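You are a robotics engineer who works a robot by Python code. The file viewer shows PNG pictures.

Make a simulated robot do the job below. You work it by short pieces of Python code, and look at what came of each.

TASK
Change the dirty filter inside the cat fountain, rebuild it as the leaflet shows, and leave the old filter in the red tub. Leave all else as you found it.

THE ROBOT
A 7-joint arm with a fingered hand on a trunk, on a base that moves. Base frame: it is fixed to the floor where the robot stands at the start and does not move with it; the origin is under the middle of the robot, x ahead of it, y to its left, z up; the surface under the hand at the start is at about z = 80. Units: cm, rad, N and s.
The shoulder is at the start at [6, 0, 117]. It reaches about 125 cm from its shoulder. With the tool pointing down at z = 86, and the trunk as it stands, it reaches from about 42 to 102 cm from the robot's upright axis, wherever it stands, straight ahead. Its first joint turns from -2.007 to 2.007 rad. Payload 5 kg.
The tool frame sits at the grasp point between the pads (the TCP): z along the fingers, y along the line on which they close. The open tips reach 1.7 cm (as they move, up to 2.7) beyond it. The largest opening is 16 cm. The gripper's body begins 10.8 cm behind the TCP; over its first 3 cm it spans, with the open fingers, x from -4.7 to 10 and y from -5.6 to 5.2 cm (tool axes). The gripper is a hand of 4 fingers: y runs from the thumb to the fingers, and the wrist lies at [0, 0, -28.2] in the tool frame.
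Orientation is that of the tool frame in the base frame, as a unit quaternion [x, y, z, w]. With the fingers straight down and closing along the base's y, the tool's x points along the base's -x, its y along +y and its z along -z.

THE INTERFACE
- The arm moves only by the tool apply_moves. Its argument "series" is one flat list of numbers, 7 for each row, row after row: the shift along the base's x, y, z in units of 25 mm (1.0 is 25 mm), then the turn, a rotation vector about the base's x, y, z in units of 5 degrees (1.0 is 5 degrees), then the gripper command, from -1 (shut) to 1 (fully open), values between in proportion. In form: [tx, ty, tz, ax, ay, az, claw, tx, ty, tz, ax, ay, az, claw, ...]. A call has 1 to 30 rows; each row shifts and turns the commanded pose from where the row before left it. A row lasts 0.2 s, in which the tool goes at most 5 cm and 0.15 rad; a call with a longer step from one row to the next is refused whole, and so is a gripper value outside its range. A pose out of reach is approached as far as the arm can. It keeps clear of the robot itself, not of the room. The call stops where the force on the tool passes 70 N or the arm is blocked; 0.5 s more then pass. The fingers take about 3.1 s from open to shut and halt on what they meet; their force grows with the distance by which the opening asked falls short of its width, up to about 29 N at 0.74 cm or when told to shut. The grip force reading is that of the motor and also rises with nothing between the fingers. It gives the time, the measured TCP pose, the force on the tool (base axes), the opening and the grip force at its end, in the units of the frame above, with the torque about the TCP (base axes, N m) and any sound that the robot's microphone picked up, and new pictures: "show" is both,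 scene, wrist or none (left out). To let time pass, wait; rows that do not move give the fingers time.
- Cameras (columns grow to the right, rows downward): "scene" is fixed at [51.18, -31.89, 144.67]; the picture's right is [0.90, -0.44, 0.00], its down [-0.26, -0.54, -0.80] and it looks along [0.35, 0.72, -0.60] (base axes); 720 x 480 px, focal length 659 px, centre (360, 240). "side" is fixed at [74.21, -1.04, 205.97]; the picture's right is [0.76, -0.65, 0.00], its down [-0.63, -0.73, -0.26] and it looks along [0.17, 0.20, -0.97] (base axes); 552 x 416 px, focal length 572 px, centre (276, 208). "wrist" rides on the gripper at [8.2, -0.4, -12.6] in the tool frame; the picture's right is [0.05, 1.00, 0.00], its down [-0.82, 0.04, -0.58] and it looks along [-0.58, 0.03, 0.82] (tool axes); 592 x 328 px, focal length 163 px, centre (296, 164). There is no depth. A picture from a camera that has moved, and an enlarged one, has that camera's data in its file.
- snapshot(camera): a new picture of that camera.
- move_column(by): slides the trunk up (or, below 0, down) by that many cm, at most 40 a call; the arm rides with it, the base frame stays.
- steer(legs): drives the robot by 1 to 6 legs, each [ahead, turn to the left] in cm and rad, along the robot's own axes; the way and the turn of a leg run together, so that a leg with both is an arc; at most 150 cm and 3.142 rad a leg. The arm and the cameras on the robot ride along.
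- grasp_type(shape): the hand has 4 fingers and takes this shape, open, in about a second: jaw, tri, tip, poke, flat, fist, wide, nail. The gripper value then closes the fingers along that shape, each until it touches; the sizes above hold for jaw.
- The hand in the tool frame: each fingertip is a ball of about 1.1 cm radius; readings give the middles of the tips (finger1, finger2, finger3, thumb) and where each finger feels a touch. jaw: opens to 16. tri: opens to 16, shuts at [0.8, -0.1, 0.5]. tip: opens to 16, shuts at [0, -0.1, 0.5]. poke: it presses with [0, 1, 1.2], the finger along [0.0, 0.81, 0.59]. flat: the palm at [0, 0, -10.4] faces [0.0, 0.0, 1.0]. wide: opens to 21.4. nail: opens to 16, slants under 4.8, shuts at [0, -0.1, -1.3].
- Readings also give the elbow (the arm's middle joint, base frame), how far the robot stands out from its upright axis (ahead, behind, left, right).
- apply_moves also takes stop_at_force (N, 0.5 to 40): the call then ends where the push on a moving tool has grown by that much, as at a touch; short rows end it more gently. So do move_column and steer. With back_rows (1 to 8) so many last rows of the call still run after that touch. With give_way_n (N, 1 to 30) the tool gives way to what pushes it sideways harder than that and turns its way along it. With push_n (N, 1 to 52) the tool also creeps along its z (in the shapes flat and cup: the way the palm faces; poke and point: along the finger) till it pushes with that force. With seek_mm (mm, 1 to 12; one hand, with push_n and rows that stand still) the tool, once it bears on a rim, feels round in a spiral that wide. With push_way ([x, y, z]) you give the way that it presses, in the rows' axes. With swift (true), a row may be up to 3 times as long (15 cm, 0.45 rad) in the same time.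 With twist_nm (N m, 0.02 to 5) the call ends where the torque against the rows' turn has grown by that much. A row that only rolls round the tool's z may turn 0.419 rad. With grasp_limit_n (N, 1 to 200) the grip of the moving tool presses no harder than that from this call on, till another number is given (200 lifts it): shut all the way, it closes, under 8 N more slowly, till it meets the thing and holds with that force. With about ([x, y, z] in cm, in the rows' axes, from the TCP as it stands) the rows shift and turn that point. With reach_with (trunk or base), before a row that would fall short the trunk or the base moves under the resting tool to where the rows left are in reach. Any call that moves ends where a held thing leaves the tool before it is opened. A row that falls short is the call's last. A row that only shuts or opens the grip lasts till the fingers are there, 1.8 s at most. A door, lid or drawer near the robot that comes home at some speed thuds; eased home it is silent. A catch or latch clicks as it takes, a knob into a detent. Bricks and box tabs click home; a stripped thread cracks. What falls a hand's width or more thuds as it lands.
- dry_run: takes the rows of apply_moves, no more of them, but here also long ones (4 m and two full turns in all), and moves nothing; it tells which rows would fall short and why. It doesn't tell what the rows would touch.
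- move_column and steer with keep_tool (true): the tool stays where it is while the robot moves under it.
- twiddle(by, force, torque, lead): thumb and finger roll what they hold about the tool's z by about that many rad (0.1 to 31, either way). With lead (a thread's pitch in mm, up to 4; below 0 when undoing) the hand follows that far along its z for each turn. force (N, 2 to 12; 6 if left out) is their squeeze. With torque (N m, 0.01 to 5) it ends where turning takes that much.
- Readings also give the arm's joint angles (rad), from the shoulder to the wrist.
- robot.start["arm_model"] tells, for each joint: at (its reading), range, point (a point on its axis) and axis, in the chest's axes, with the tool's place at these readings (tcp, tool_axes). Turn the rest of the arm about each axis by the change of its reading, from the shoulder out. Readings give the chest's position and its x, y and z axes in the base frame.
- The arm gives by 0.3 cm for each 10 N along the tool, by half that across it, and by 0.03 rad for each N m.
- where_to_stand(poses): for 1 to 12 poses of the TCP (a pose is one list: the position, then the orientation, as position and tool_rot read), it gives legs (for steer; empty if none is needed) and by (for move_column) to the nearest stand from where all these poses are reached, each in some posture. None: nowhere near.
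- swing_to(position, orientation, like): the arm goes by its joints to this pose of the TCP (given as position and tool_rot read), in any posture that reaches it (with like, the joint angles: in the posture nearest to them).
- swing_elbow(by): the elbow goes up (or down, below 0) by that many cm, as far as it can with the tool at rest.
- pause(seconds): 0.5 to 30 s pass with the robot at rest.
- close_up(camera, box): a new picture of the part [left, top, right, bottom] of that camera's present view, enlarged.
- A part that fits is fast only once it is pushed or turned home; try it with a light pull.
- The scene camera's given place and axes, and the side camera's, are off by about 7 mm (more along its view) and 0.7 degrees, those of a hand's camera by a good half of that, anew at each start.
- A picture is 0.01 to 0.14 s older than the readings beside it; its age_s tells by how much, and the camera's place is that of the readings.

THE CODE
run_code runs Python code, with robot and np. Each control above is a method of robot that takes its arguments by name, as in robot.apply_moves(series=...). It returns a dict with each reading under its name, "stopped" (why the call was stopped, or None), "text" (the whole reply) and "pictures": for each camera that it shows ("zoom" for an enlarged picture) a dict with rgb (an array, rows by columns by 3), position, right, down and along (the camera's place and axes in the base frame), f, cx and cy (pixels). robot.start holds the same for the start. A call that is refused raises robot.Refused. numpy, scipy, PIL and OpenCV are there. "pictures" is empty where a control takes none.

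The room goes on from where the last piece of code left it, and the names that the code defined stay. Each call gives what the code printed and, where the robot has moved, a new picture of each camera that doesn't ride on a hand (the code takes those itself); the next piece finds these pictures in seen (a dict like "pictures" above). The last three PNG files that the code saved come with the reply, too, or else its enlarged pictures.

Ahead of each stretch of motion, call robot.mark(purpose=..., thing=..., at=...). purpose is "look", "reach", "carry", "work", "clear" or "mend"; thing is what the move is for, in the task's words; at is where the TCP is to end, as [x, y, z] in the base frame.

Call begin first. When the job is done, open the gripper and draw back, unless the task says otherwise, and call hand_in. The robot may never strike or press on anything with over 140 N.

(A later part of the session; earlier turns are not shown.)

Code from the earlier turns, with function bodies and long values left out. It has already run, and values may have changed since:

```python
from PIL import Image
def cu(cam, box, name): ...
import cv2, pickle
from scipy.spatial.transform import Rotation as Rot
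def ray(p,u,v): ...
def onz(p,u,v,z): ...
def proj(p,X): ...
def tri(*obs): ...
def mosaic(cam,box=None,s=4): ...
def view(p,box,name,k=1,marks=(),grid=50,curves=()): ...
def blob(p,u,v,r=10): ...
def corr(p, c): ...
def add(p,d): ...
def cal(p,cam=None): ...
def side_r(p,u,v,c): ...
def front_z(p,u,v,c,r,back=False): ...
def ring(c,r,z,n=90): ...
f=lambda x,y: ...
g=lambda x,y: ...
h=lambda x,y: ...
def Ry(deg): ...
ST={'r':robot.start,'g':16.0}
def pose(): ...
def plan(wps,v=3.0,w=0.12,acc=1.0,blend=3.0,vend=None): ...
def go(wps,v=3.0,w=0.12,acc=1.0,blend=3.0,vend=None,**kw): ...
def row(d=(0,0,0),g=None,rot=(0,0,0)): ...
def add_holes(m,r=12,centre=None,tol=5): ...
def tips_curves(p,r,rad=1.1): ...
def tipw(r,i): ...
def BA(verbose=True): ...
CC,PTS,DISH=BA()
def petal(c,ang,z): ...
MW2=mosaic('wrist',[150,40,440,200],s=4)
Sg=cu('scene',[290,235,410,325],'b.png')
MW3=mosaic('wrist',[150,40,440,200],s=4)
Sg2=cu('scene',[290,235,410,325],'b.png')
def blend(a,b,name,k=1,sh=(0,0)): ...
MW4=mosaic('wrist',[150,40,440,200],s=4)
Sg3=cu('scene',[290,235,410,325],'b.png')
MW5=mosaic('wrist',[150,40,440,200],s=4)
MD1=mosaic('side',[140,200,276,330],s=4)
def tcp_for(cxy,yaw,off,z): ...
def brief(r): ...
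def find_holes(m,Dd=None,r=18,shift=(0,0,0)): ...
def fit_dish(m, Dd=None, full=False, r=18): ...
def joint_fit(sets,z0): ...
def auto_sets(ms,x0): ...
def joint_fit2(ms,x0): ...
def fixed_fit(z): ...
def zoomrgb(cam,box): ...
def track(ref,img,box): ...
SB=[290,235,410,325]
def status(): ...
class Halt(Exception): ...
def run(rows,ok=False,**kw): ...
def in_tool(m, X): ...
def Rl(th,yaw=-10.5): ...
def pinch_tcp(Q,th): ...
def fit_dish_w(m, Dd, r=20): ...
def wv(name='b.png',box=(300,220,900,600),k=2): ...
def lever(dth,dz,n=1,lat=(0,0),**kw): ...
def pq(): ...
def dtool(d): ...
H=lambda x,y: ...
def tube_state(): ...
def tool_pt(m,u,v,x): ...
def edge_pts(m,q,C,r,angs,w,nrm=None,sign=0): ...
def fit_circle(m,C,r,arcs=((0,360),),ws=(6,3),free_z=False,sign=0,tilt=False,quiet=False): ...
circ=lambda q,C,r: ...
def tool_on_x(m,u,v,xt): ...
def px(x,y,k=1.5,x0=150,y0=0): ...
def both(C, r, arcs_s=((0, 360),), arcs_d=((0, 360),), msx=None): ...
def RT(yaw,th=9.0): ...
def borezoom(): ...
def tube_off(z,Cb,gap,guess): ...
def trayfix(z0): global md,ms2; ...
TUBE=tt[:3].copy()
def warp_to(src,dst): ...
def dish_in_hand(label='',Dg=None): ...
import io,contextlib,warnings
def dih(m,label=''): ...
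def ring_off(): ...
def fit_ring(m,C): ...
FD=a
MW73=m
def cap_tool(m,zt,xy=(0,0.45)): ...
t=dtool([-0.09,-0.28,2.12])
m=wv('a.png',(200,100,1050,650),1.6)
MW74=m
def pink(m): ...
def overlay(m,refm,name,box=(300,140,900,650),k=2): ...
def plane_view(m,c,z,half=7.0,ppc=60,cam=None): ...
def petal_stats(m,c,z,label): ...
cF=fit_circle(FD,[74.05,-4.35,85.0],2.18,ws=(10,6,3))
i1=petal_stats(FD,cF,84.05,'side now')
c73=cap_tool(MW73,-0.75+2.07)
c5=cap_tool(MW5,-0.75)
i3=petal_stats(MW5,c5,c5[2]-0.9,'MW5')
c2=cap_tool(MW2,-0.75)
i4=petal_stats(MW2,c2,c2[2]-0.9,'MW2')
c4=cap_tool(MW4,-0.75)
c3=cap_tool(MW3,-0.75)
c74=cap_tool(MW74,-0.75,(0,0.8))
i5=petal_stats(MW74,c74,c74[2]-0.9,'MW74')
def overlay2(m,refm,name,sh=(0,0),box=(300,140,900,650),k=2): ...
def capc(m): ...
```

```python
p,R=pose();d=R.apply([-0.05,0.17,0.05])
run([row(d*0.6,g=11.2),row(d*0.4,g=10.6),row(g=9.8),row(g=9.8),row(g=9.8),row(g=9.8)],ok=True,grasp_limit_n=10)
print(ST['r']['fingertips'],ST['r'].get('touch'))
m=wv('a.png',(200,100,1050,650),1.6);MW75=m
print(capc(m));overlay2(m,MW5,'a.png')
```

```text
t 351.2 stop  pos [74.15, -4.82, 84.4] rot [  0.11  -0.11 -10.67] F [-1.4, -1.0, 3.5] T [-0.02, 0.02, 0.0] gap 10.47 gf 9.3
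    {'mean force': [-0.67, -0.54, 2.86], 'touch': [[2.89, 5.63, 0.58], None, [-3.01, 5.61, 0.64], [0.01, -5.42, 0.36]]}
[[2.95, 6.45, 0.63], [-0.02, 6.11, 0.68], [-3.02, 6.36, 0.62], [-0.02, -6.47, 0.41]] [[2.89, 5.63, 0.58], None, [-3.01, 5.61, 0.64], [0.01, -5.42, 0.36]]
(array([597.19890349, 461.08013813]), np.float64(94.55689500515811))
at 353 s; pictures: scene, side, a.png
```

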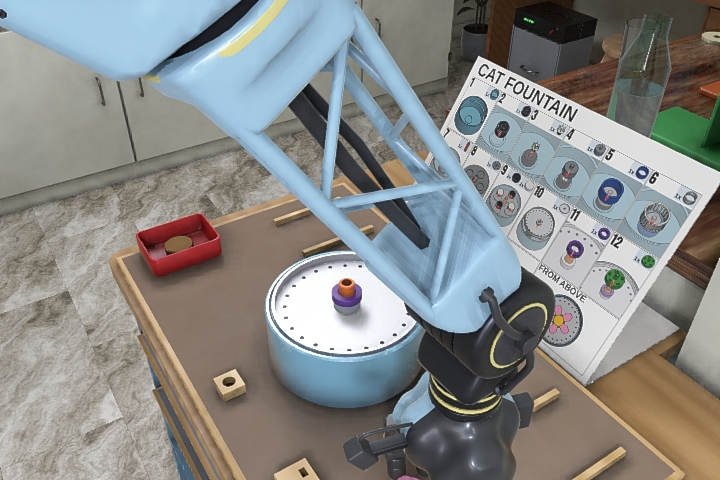

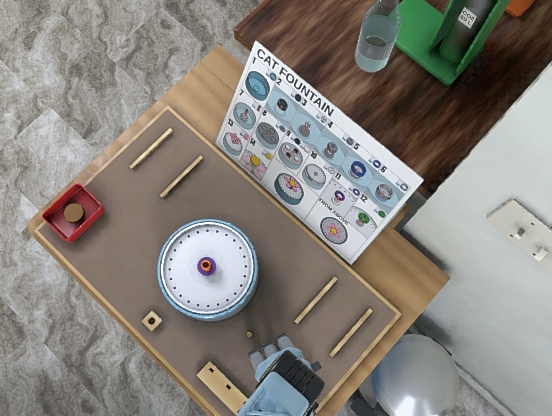

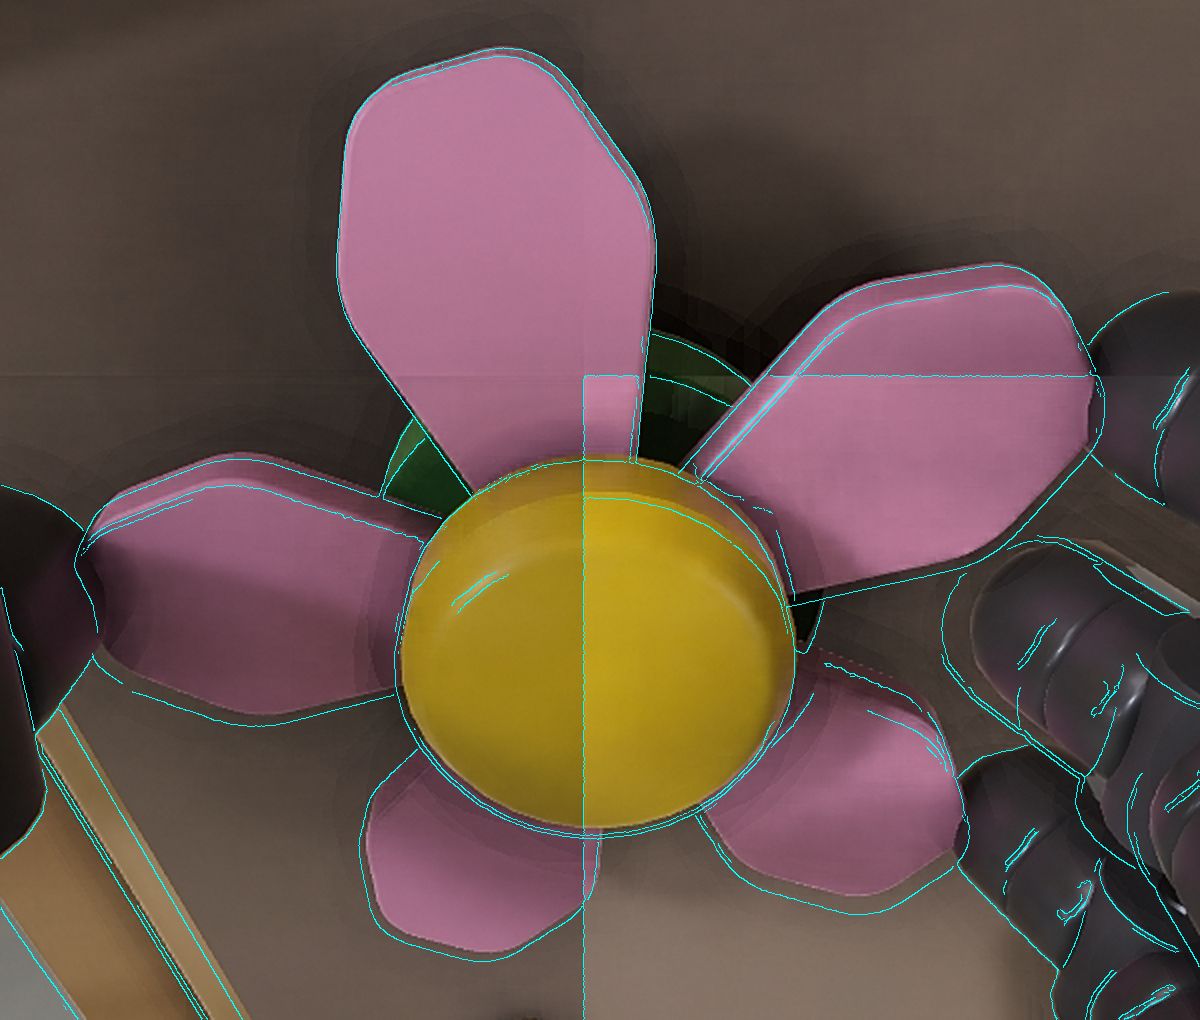

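```python
p,R=pose()
robot.mark(purpose='carry',thing='flower',at=[76.1,22.15,95.1])
go([(p+[0,0,1.3],None)],v=0.5,ok=True)
print(ST['r']['fingertips'],ST['r'].get('touch'))
m=wv('a.png',(200,100,1050,650),1.6);MW76=m
print(capc(m));overlay2(m,MW4,'a.png')
```

```text
t 354.8 stop  pos [74.08, -4.81, 85.71] rot [  0.11  -0.11 -10.67] F [0.9, 0.0, 0.1] T [0.01, 0.0, -0.02] gap 10.28 gf 10.0
    {'touch': [[2.69, 5.63, 0.75], None, [-3.03, 5.54, 0.79], [-0.03, -5.43, 0.45]]}
[[2.95, 6.45, 0.63], [0.0, 5.89, 0.68], [-3.02, 6.36, 0.62], [-0.03, -6.35, 0.41]] [[2.69, 5.63, 0.75], None, [-3.03, 5.54, 0.79], [-0.03, -5.43, 0.45]]
(array([596.12225406, 453.62658879]), np.float64(93.08615214786327))
at 355 s; pictures: scene, side, a.png
```

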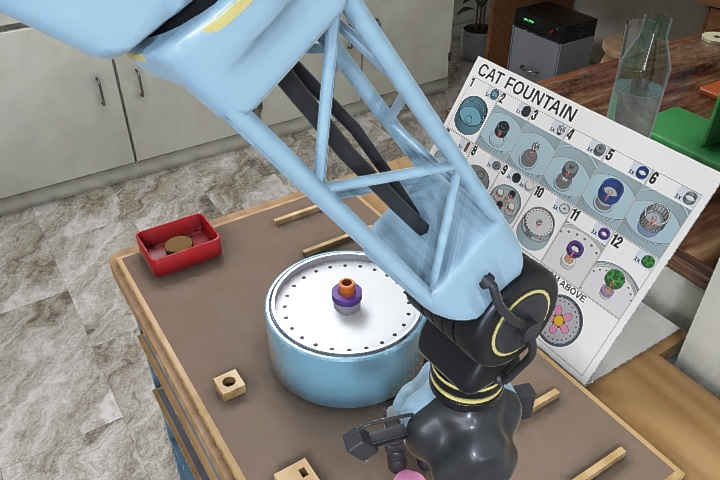

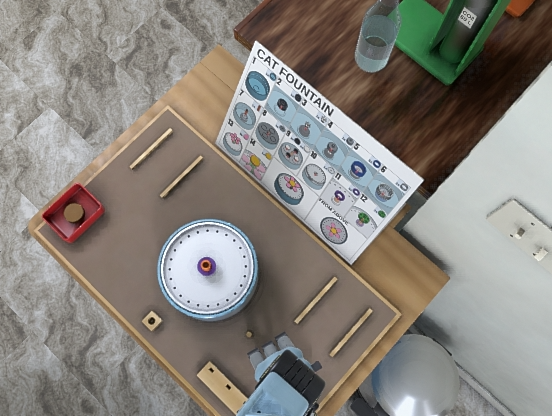

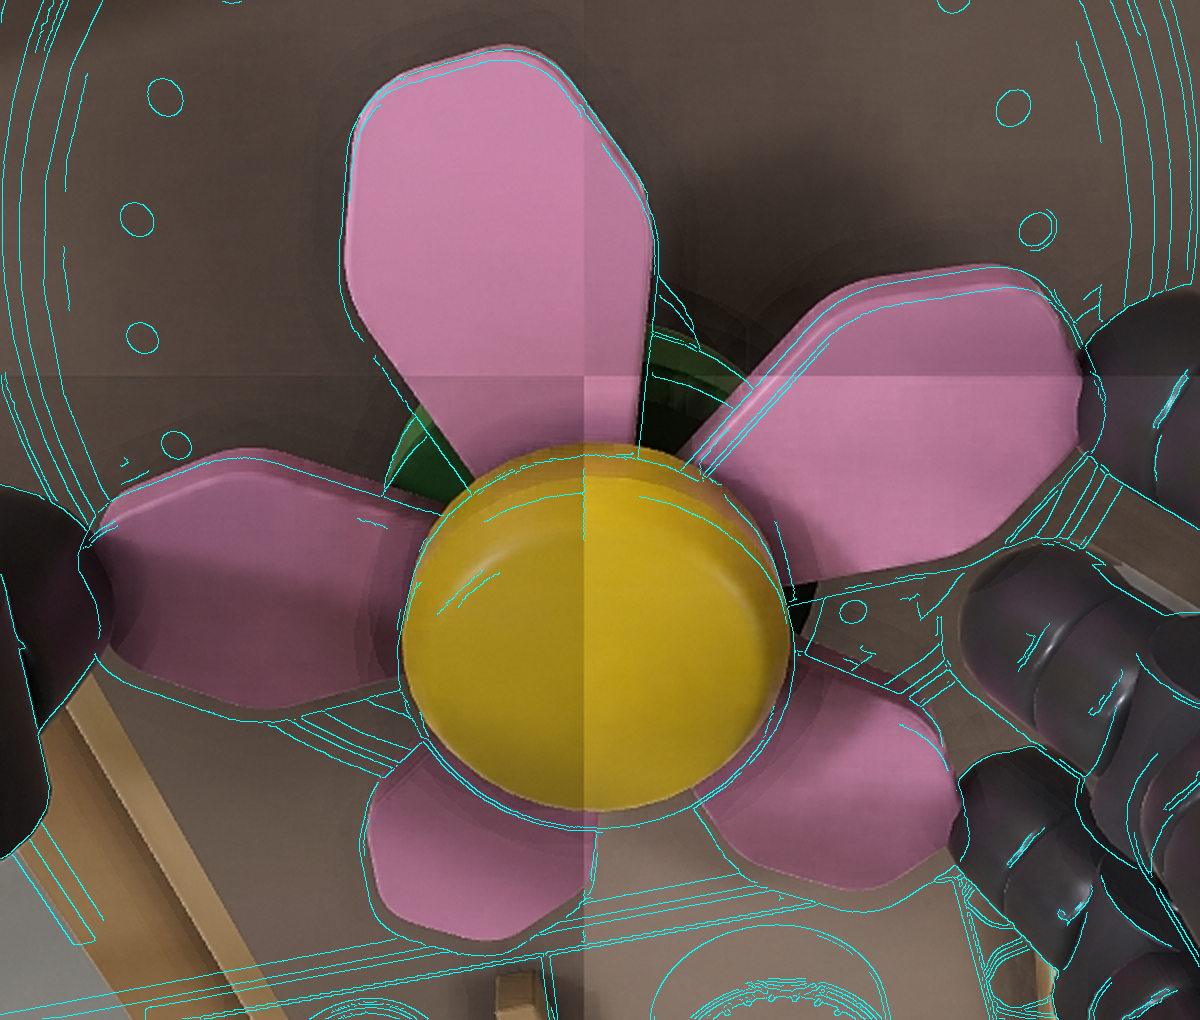

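```python
p,R=pose()
robot.mark(purpose='mend',thing='flower',at=[float(p[0]),float(p[1]),84.0])
go([(p-[0,0,1.15],None)],v=0.5,ok=True)
run([row(g=11.0),row((0,0,-0.3),g=11.0),row((0,0,-0.27),g=11.0)],ok=True)
m=wv('b.png',(200,100,1050,650),1.6);print(capc(m))
run([row(g=10.4),row(g=9.7),row(g=9.7),row(g=9.7)],ok=True,grasp_limit_n=10)
print(ST['r']['fingertips'],ST['r'].get('touch'))
p,R=pose()
robot.mark(purpose='carry',thing='flower',at=[76.1,22.15,95.0])
go([(p+[0,0,1.4],None)],v=0.5,ok=True)
print(ST['r']['fingertips'],ST['r'].get('touch'))
m=wv('a.png',(200,100,1050,650),1.6);MW77=m
print(capc(m));overlay2(m,MW4,'a.png')
```

```text
t 355.9 stop  pos [74.0, -4.86, 84.48] rot [  0.11  -0.11 -10.67] F [-0.1, 0.4, 3.4] T [-0.02, 0.0, 0.02] gap 10.28 gf 9.8
    {'touch': [[2.95, 5.65, 0.67], None, [-3.06, 5.59, 0.76], [0.02, -5.38, 0.55]]}
t 357.6 stop  pos [74.06, -4.92, 84.01] rot [  0.11  -0.11 -10.67] F [0.0, -0.1, 0.2] T [0.0, -0.02, -0.01] gap 11.07 gf 0.1
    {'touch': [None, None, None, [-0.03, -5.65, 0.21]]}
(array([598.06040609, 473.75428088]), np.float64(96.98482941538339))
t 364.1 stop  pos [74.0, -4.83, 84.07] rot [  0.    -0.11 -10.67] F [-0.8, -0.3, 4.8] T [-0.04, 0.0, -0.01] gap 10.45 gf 10.6
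    {'mean force': [-0.24, -0.19, 3.78], 'touch': [[2.94, 5.69, 0.63], None, [-2.97, 5.64, 0.59], [0.03, -5.52, 0.41]]}
[[3.01, 6.48, 0.55], [0.03, 5.91, 0.72], [-2.92, 6.49, 0.54], [-0.03, -6.5, 0.39]] [[2.94, 5.69, 0.63], None, [-2.97, 5.64, 0.59], [0.03, -5.52, 0.41]]
t 365.5 stop  pos [74.05, -4.87, 85.34] rot [  0.11  -0.11 -10.67] F [0.4, -0.4, -1.0] T [0.01, -0.01, 0.03] gap 10.22 gf 9.5
    {'touch': [[2.87, 5.61, 0.71], None, [-3.0, 5.48, 0.68], [-0.02, -5.4, 0.41]]}
[[2.94, 6.43, 0.6], [0.02, 5.81, 0.63], [-2.99, 6.35, 0.59], [-0.06, -6.47, 0.31]] [[2.87, 5.61, 0.71], None, [-3.0, 5.48, 0.68], [-0.02, -5.4, 0.41]]
(array([597.2436718 , 463.26761829]), np.float64(94.08950289242465))
at 366 s; pictures: scene, side, b.png, a.png
```

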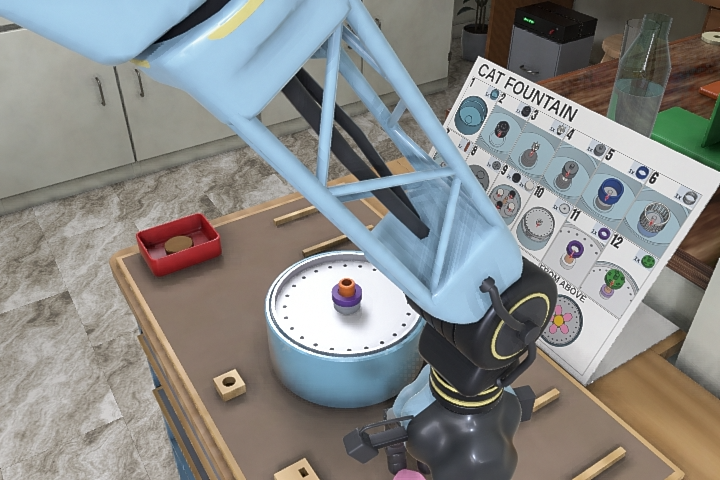

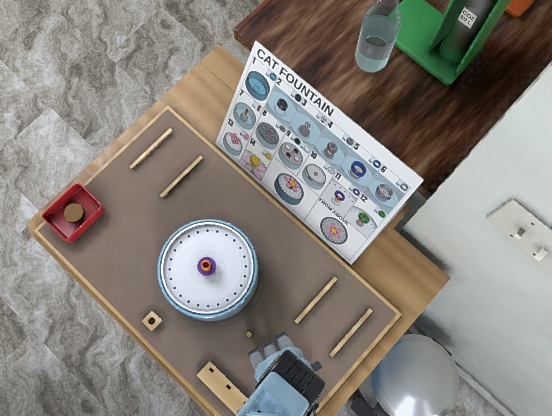

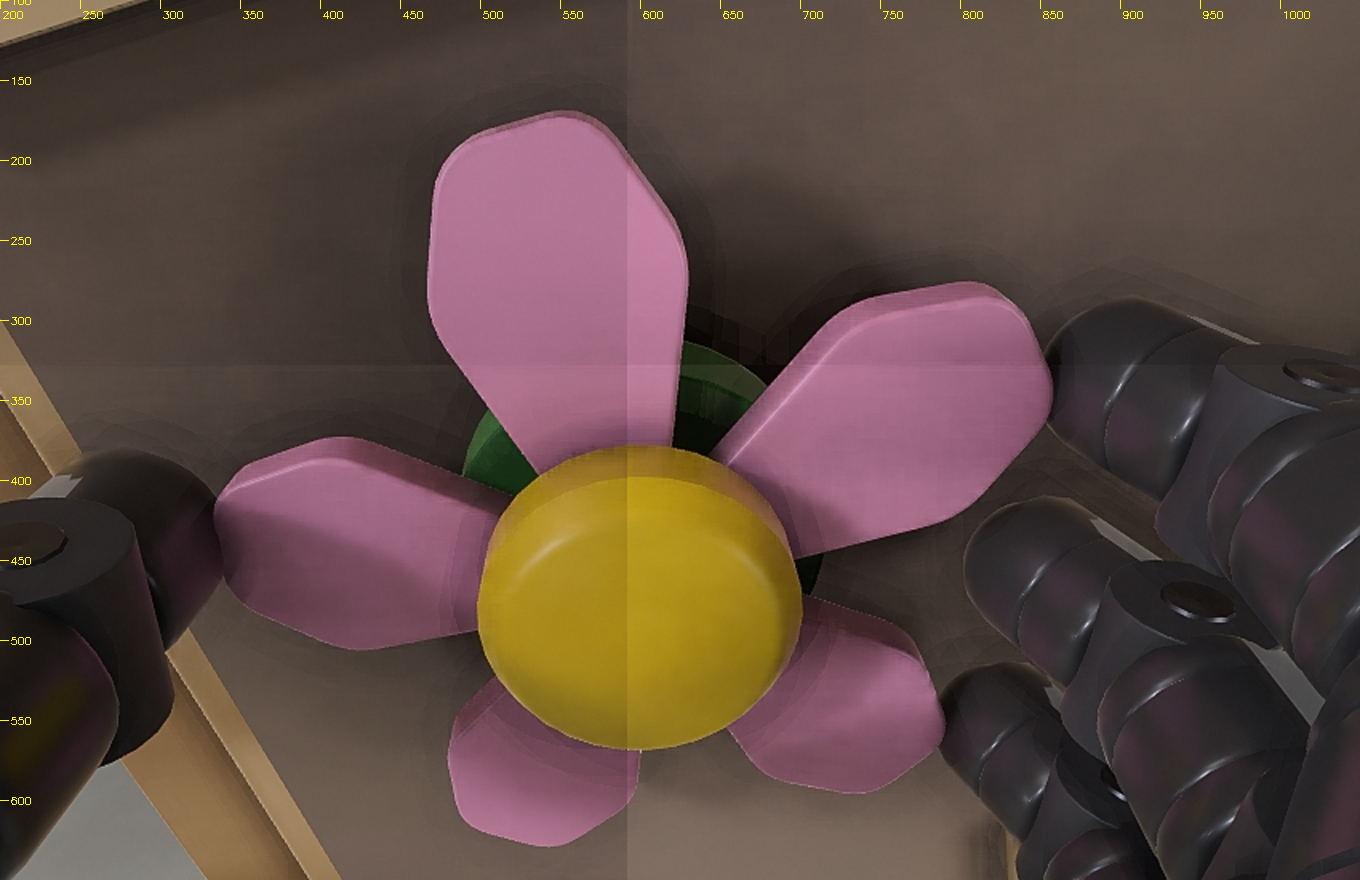

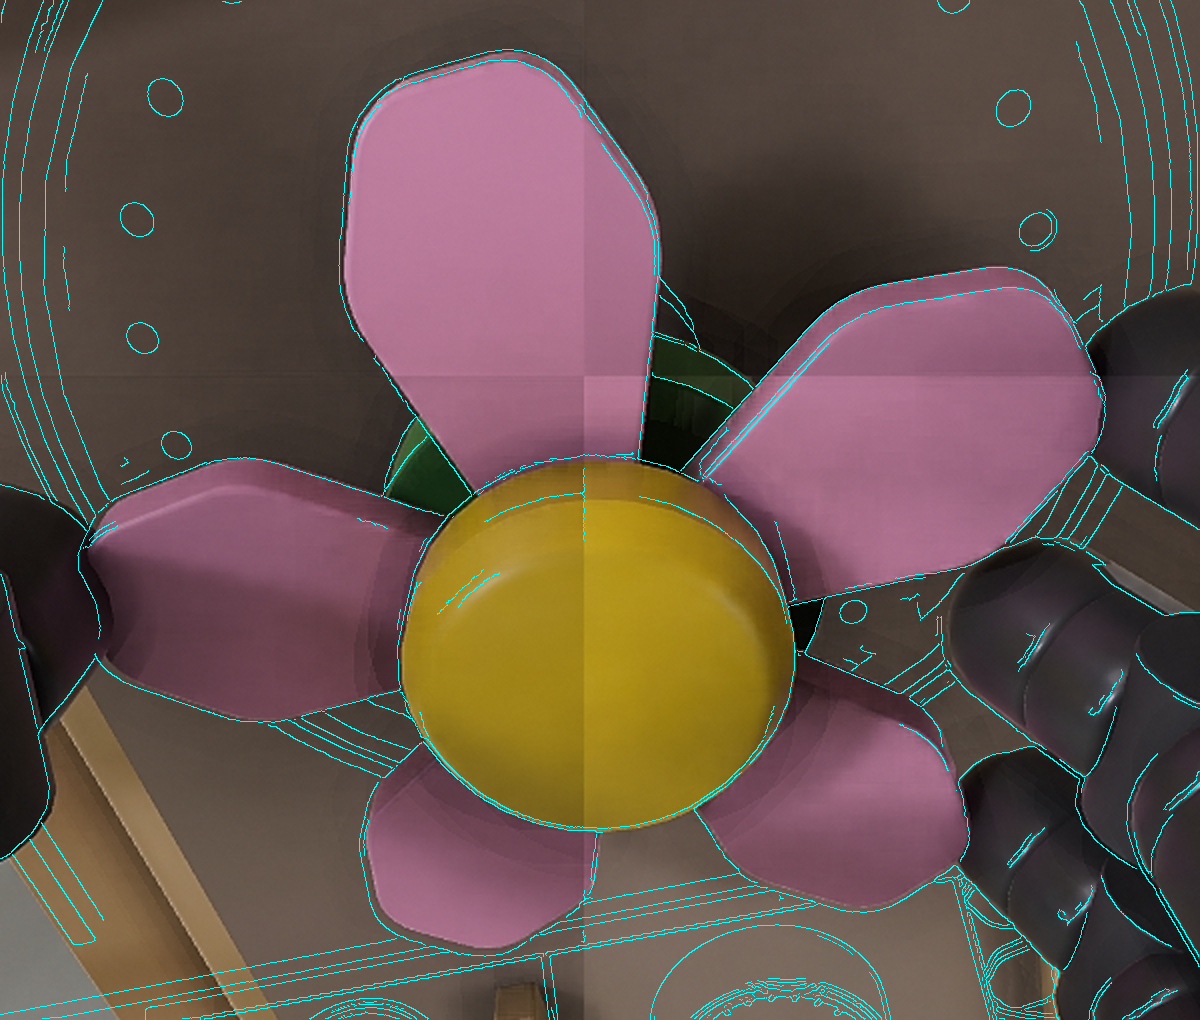

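```python
p,R=pose()
go([([p[0]+0.2,p[1]+1.0,97.0],-10.6),([76.14,22.15,97.8],-10.6),([76.14,22.15,96.3],-10.6)],v=2.6,acc=0.6,blend=4.5,vend=0.35)
print(ST['r']['fingertips'],ST['r'].get('touch'))
m=mosaic('wrist',[150,40,440,200],s=4);MW78=m;print(capc(m))
def dish_tool(m):
    with contextlib.redirect_stdout(io.StringIO()) as f: x=fit_dish_w(m,np.r_[76.2,22.68,88.8,7.77,DISH[4]])
    Dc=np.array([76.2,22.68,88.8])+x[:3];n=Rot.from_rotvec(x[3:]).apply([0,0,1])
    print('  ',f.getvalue().strip());return Dc,n
for n_ in ('MW2','MW3','MW4','MW78'):
    M_=globals()[n_];Dc,n=dish_tool(M_);off=(TUBE-np.array([76.139,22.671,88.883])) if n_=='MW78' else np.array([0,0,3.67])
    print(n_,'tube top in tool',in_tool(M_,Dc+off).round(2))
overlay2(m,MW3,'a.png')
im=zoomrgb('scene',SB);Image.fromarray(np.hstack([Sg2['rgb'],im])).save('b.png')
```

```text
t 370.3 stop  pos [76.28, 22.31, 96.42] rot [  0.     0.   -10.67] F [-0.3, 0.5, -0.6] T [-0.02, 0.01, 0.0] gap 10.25 gf 10.3
    {'touch': [[2.96, 5.62, 0.54], None, [-3.06, 5.55, 0.66], [0.05, -5.37, 0.53]]}
[[2.94, 6.43, 0.6], [0.02, 5.81, 0.63], [-2.99, 6.35, 0.59], [-0.06, -6.47, 0.31]] [[2.96, 5.62, 0.54], None, [-3.06, 5.55, 0.66], [0.05, -5.37, 0.53]]
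(array([597.05235451, 462.84647004]), np.float64(93.95747114211434))
   holes 13 rms 0.06 centre [76.35 22.66 88.87] rot [-0.1   0.01  0.02]
MW2 tube top in tool [-0.07  0.59  2.42]
   holes 13 rms 0.03 centre [76.36 22.77 88.79] rot [ 0.04 -0.02 -0.05]
MW3 tube top in tool [-0.03  0.57  3.06]
   holes 14 rms 0.05 centre [76.3  22.79 88.75] rot [-0.02  0.04 -0.02]
MW4 tube top in tool [-0.12  0.68  6.27]
   holes 13 rms 0.04 centre [76.26 22.64 88.89] rot [-0.06 -0.04  0.04]
MW78 tube top in tool [0.11 0.47 3.83]
at 370 s; pictures: scene, side, a.png, b.png
```

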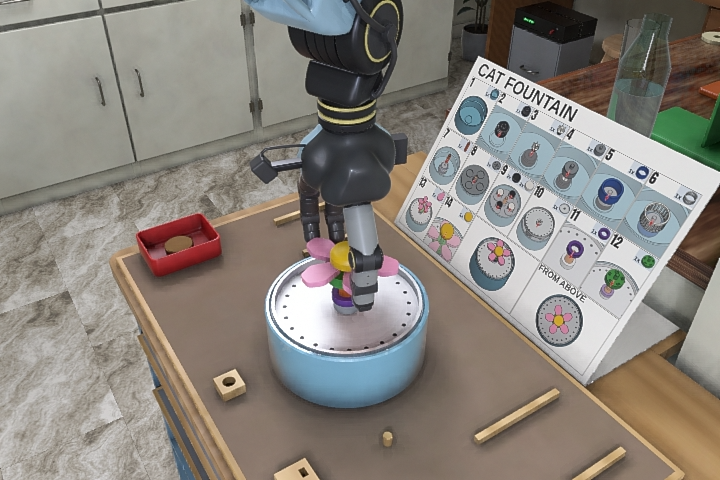

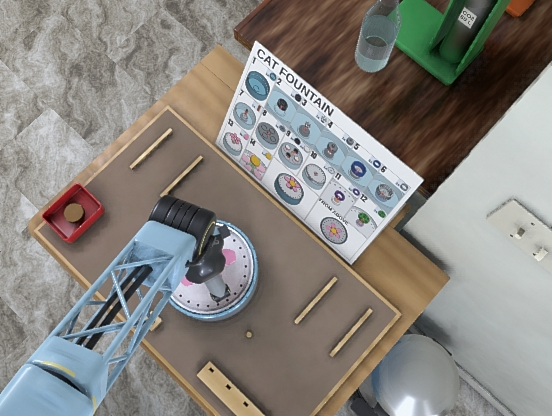

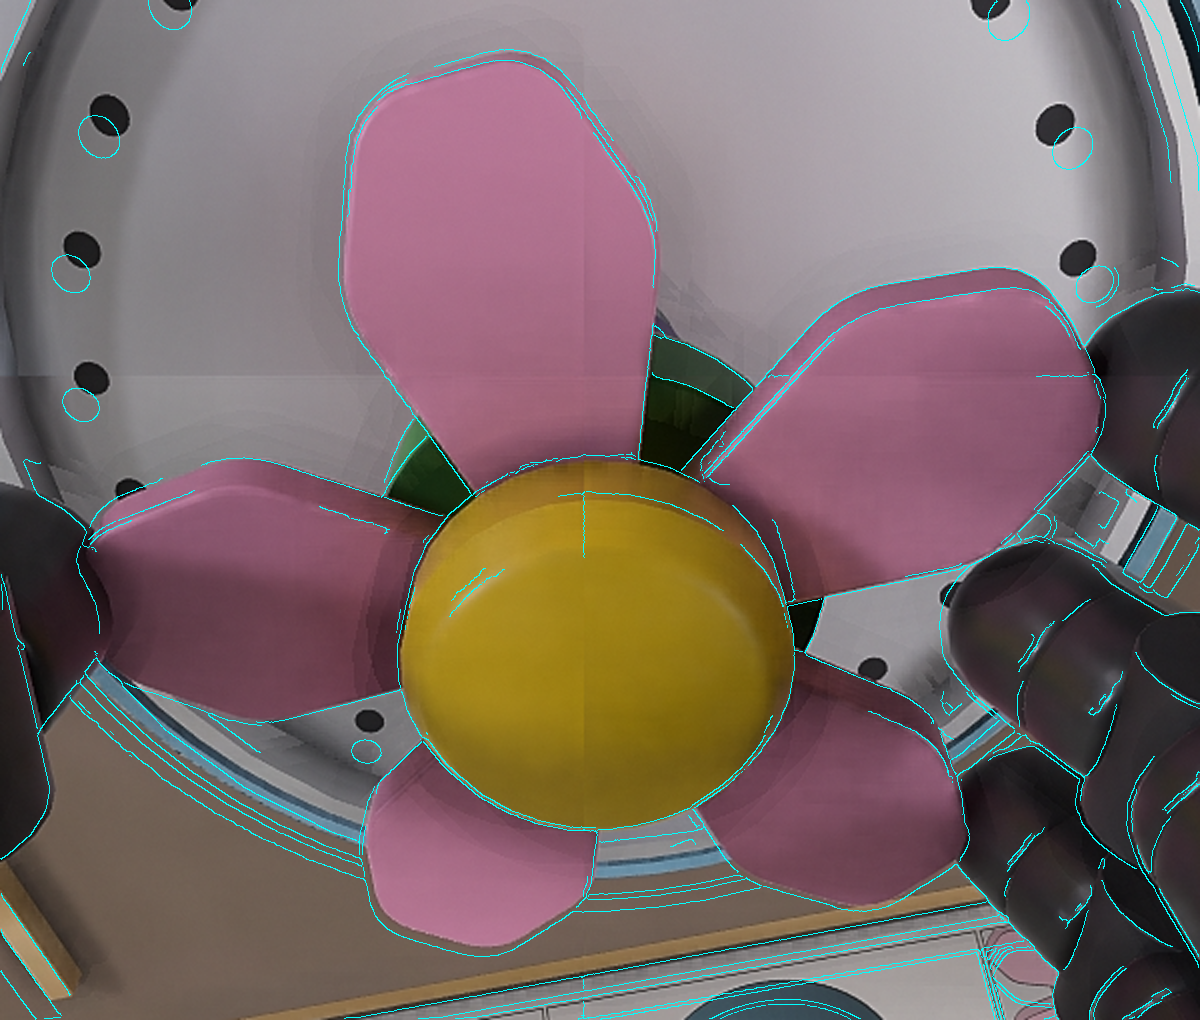

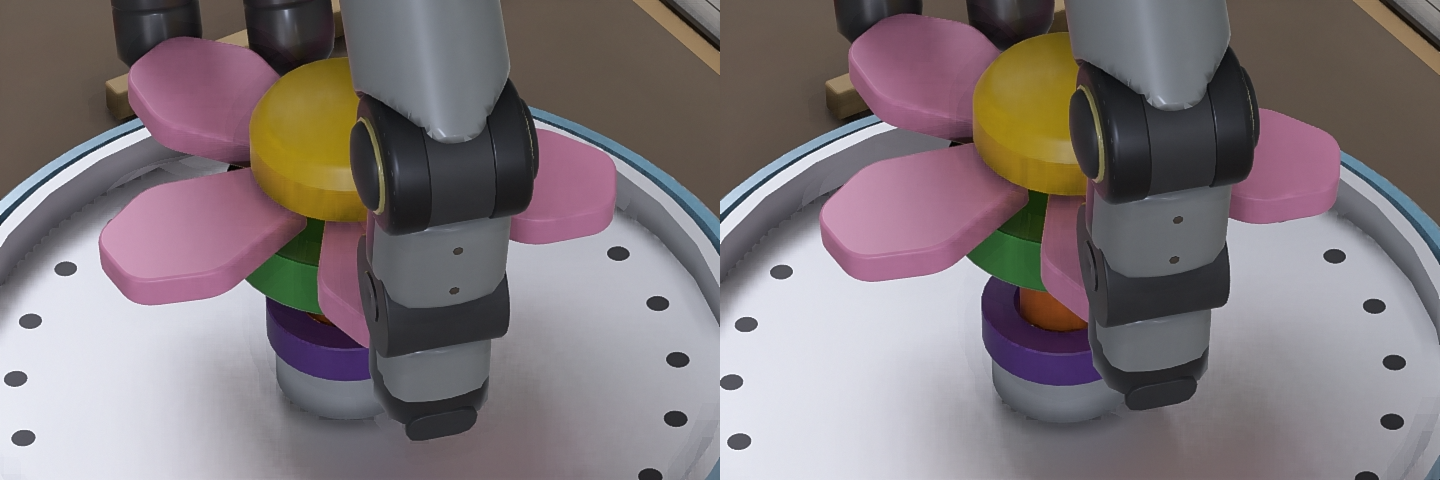

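```python
p,R=pose();d=R.apply([0.14,-0.10,0])
run([row(d*0.5+[0,0,-0.2]),row(d*0.5+[0,0,-0.25])])
def tube_tool():
    m=mosaic('wrist',[150,40,440,200],s=4);Dc,n=dish_tool(m);t=in_tool(m,Dc+TUBE-np.array([76.139,22.671,88.883]));print('tube top in tool',t.round(2),capc(m));return m,t
m,t=tube_tool()
p,R=pose();d=R.apply([t[0]+0.03,t[1]-0.57,0]);print(d)
run([row(d*0.5+[0,0,-0.1]),row(d*0.5+[0,0,-0.12])]+[row((0,0,-0.15))]*7,stop_at_force=3.0)
print(ST['r']['fingertips'],ST['r'].get('touch'))
m,t=tube_tool();MW79=m
overlay2(m,MW2,'a.png')
im=zoomrgb('scene',SB);Image.fromarray(np.hstack([Sg['rgb'],im])).save('b.png')
```

```text
t 371.0 stop  pos [76.02, 22.06, 95.92] rot [  0.11  -0.11 -10.67] F [-0.1, -0.2, -0.6] T [-0.03, -0.01, -0.02] gap 10.25 gf 9.8
    {'touch': [[2.85, 5.61, 0.68], None, [-2.95, 5.66, 0.68], [-0.07, -5.43, 0.49]]}
   holes 13 rms 0.04 centre [76.22 22.7  88.9 ] rot [ 0.1  -0.03  0.03]
tube top in tool [-0.08  0.65  3.39] (array([597.12791703, 462.76465716]), np.float64(94.01504624022422))
[0.06244227 0.06814821 0.0002589 ]
t 373.3 stop stopped in row 9: the force on the tool changed by as much as was aske pos [75.97, 22.12, 95.03] rot [  0.11  -0.11 -10.67] F [0.0, -0.1, 2.5] T [0.0, 0.03, 0.01] gap 10.24 gf 10.4
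    {'touch': [[2.96, 5.61, 0.59], None, [-3.01, 5.7, 0.61], [0.0, -5.52, 0.4]], 'heard': 'snap'}
[[2.94, 6.43, 0.6], [0.02, 5.81, 0.63], [-2.99, 6.35, 0.59], [-0.06, -6.47, 0.31]] [[2.96, 5.61, 0.59], None, [-3.01, 5.7, 0.61], [0.0, -5.52, 0.4]]
   holes 12 rms 0.02 centre [76.23 22.67 88.83] rot [-0.05 -0.06  0.03]
tube top in tool [-0.11  0.64  2.53] (array([598.00405765, 470.21134742]), np.float64(95.39309737199127))
at 373 s; pictures: scene, side, a.png, b.png
```

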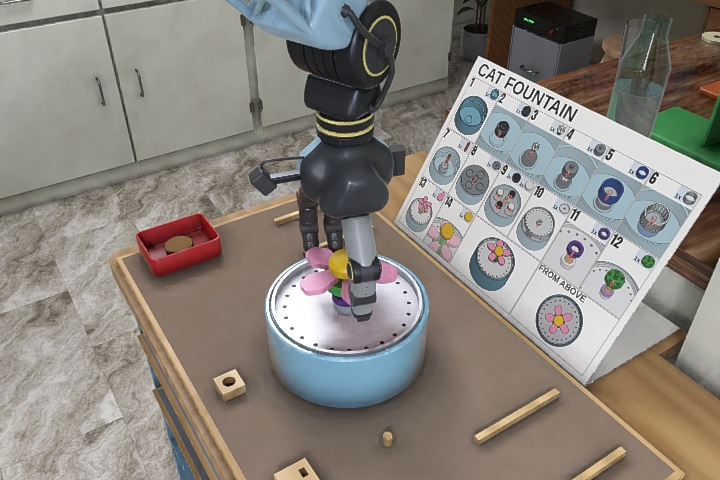

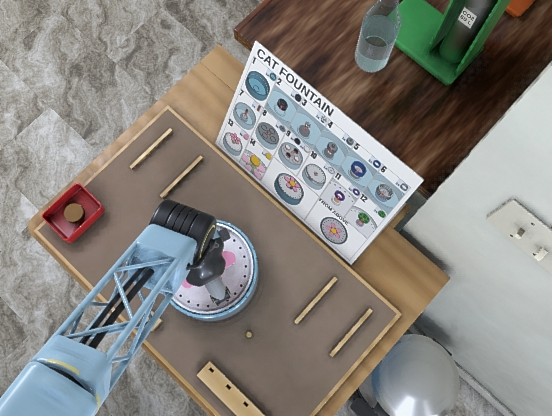

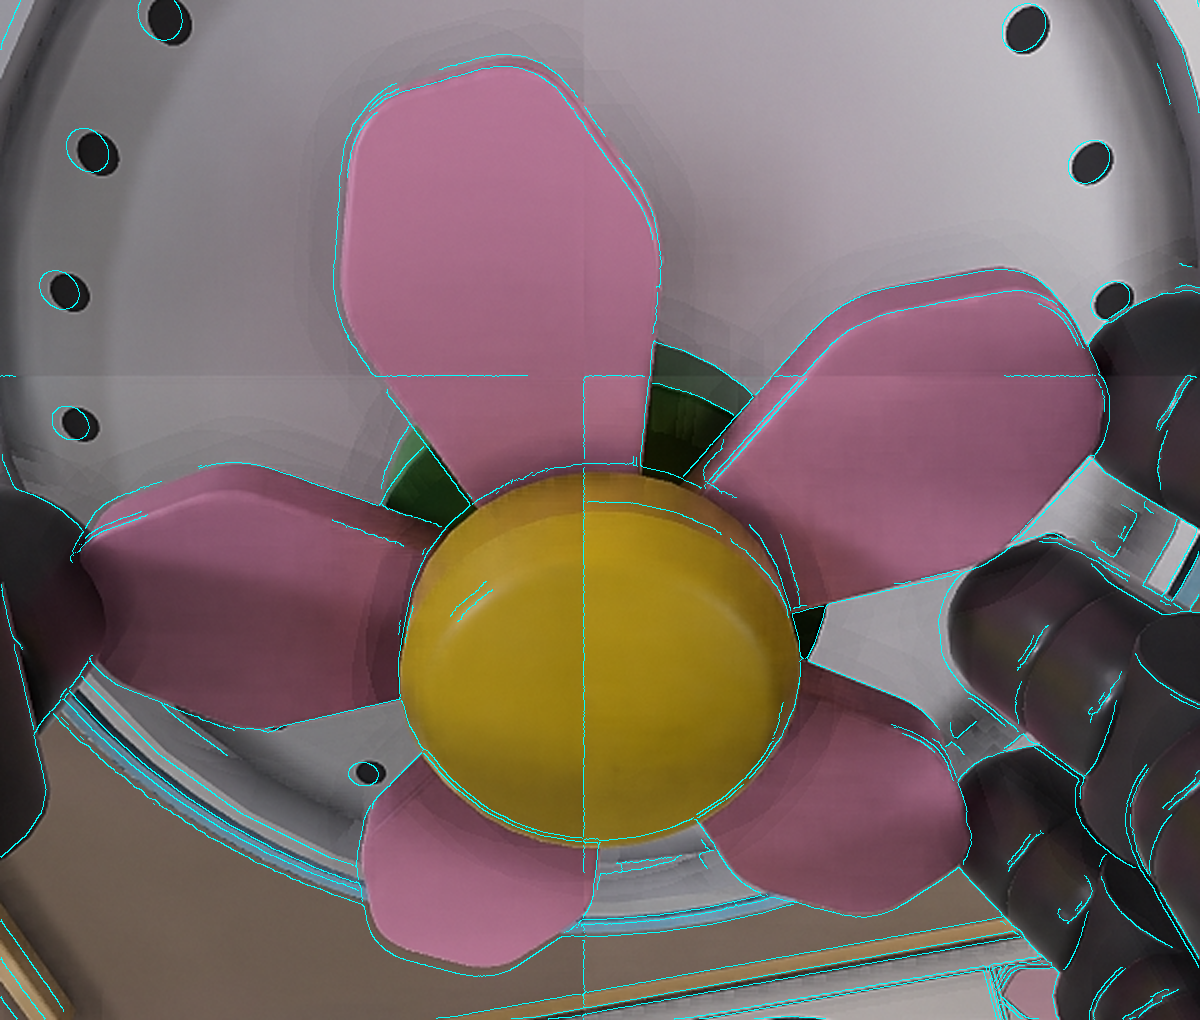

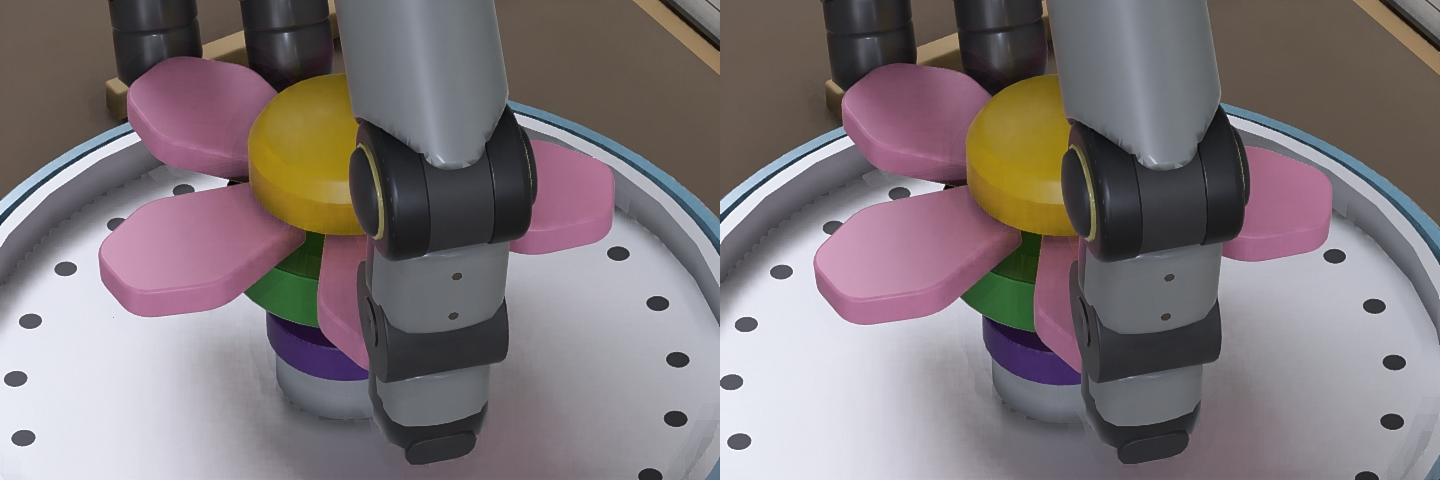

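```python
p,R=pose()
robot.mark(purpose='work',thing='green hub',at=[float(p[0]),float(p[1]),95.5])
H0=zoomrgb('scene',SB)
run([row((0,0,0.12))]*4+[row()]*3,ok=True,stop_at_force=4.5)
print(ST['r']['fingertips'],ST['r'].get('touch'))
H1=zoomrgb('scene',SB)
print('hub',track(H0,H1,(262,270,312,335)),'cap',track(H0,H1,(240,90,330,230)),'ring',track(H0,H1,(262,345,330,385)))
m,t=tube_tool()
Image.fromarray(np.hstack([cv2.resize(H0[200:440,200:440],None,fx=3,fy=3,interpolation=cv2.INTER_CUBIC),cv2.resize(H1[200:440,200:440],None,fx=3,fy=3,interpolation=cv2.INTER_CUBIC)])).save('a.png')
```

```text
t 374.9 stop  pos [76.02, 22.13, 95.38] rot [ -0.11  -0.11 -10.67] F [-0.2, -0.6, -3.0] T [-0.13, 0.02, -0.06] gap 10.23 gf 9.7
    {'mean force': [-0.3, -0.32, -2.79], 'touch': [[2.88, 5.63, 0.69], None, [-3.0, 5.44, 0.71], [0.03, -5.48, 0.58]]}
[[2.94, 6.43, 0.6], [0.02, 5.81, 0.63], [-2.99, 6.35, 0.59], [-0.06, -6.47, 0.31]] [[2.88, 5.63, 0.69], None, [-3.0, 5.44, 0.71], [0.03, -5.48, 0.58]]
hub (np.float64(0.0), np.float64(-0.03), 0.98) cap (np.float64(0.0), np.float64(-0.03), 0.91) ring (np.float64(0.01), np.float64(-0.02), 0.98)
   holes 13 rms 0.04 centre [76.3  22.64 88.83] rot [-0.06 -0.02  0.03]
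tube top in tool [-0.09  0.64  2.87] (array([595.36378744, 461.53032766]), np.float64(93.86765129400816))
at 375 s; pictures: scene, side, a.png
```

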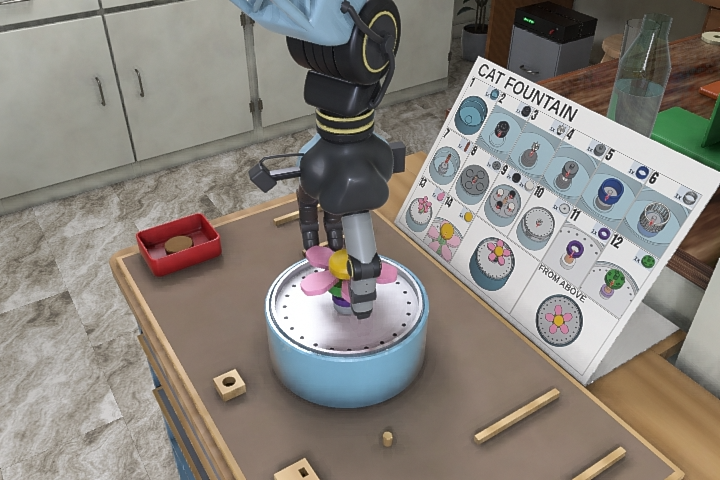

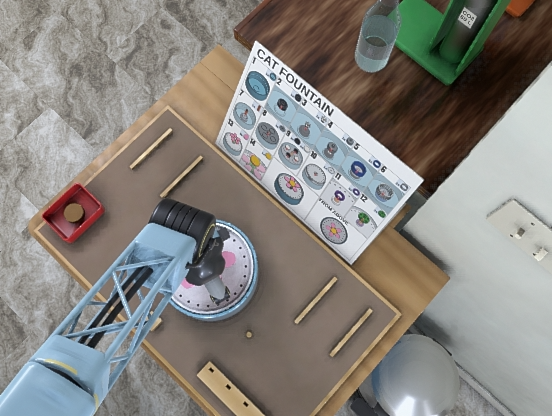

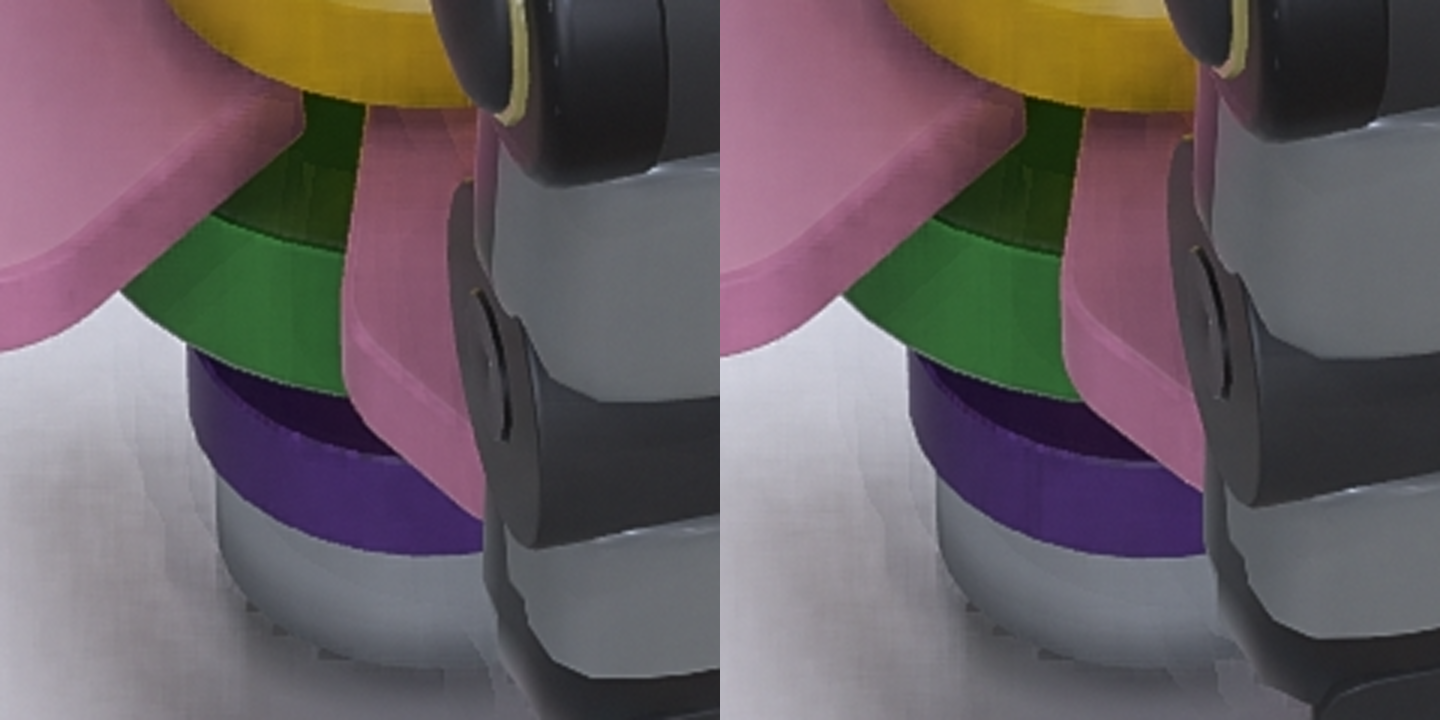

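```python
p,R=pose()
robot.mark(purpose='clear',thing='flower',at=[float(p[0]),float(p[1]),99.0])
run([row((0,0,-0.2)),row((0,0,-0.2)),row(g=11.0),row(g=11.8)],ok=True)
print(ST['r']['fingertips'],ST['r'].get('touch'))
m=wv('a.png',(200,100,1050,650),1.6);MW80=m;print(capc(m));overlay2(m,MW2,'c.png',capc(m)[0]-capc(MW2)[0])
g=6.0
T=np.array([76.11+0.06,22.64+0.04,96.4+0.1+0.7])-Ry(-10.6).apply([0,4.1,1.9])
robot.mark(purpose='reach',thing='yellow cap',at=[float(T[0]),float(T[1]),98.4])
p,R=pose()
go([([p[0],p[1],98.2],-10.6,11.6),([T[0],T[1],99.9],-10.6,7.5),(T,-10.6,g)],v=1.8,blend=1.2)
print(ST['r']['fingertips'],ST['r'].get('touch'))
m=wv('a.png',(200,100,1050,650),1.6);MW81=m
Cc=fit_circle(m,[76.2,22.68,95.7],2.18,arcs=((110,300),),ws=(12,6,3))
im=zoomrgb('scene',SB);K0=im;Image.fromarray(np.hstack([Sg['rgb'],im])).save('b.png')
```

```text
t 377.1 stop  pos [75.98, 22.14, 95.1] rot [  0.11  -0.11 -10.55] F [1.1, -0.3, -0.5] T [-0.01, 0.0, 0.01] gap 11.61 gf 0.0
    {'mean force': [-0.02, -0.22, 0.14]}
[[3.05, 6.97, 0.6], [-0.03, 6.95, 0.66], [-3.0, 6.92, 0.56], [0.06, -7.11, 0.4]] None
(array([596.24578238, 466.42872484]), np.float64(95.85745398490138))
t 379.3 stop  pos [75.39, 18.63, 99.05] rot [  0.11  -0.11 -10.55] F [0.5, 0.1, -0.6] T [0.01, -0.01, 0.0] gap 6.19 gf 0.8
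[[2.97, 4.11, 0.71], [-0.07, 4.21, 0.61], [-3.03, 4.08, 0.61], [0.03, -4.47, 0.4]] None
   circle [75.97 22.51 95.7 ] inl 0.66  ('tool', array([0.25, 4.04, 3.45]))
at 379 s; pictures: scene, side, c.png, a.png, b.png
```

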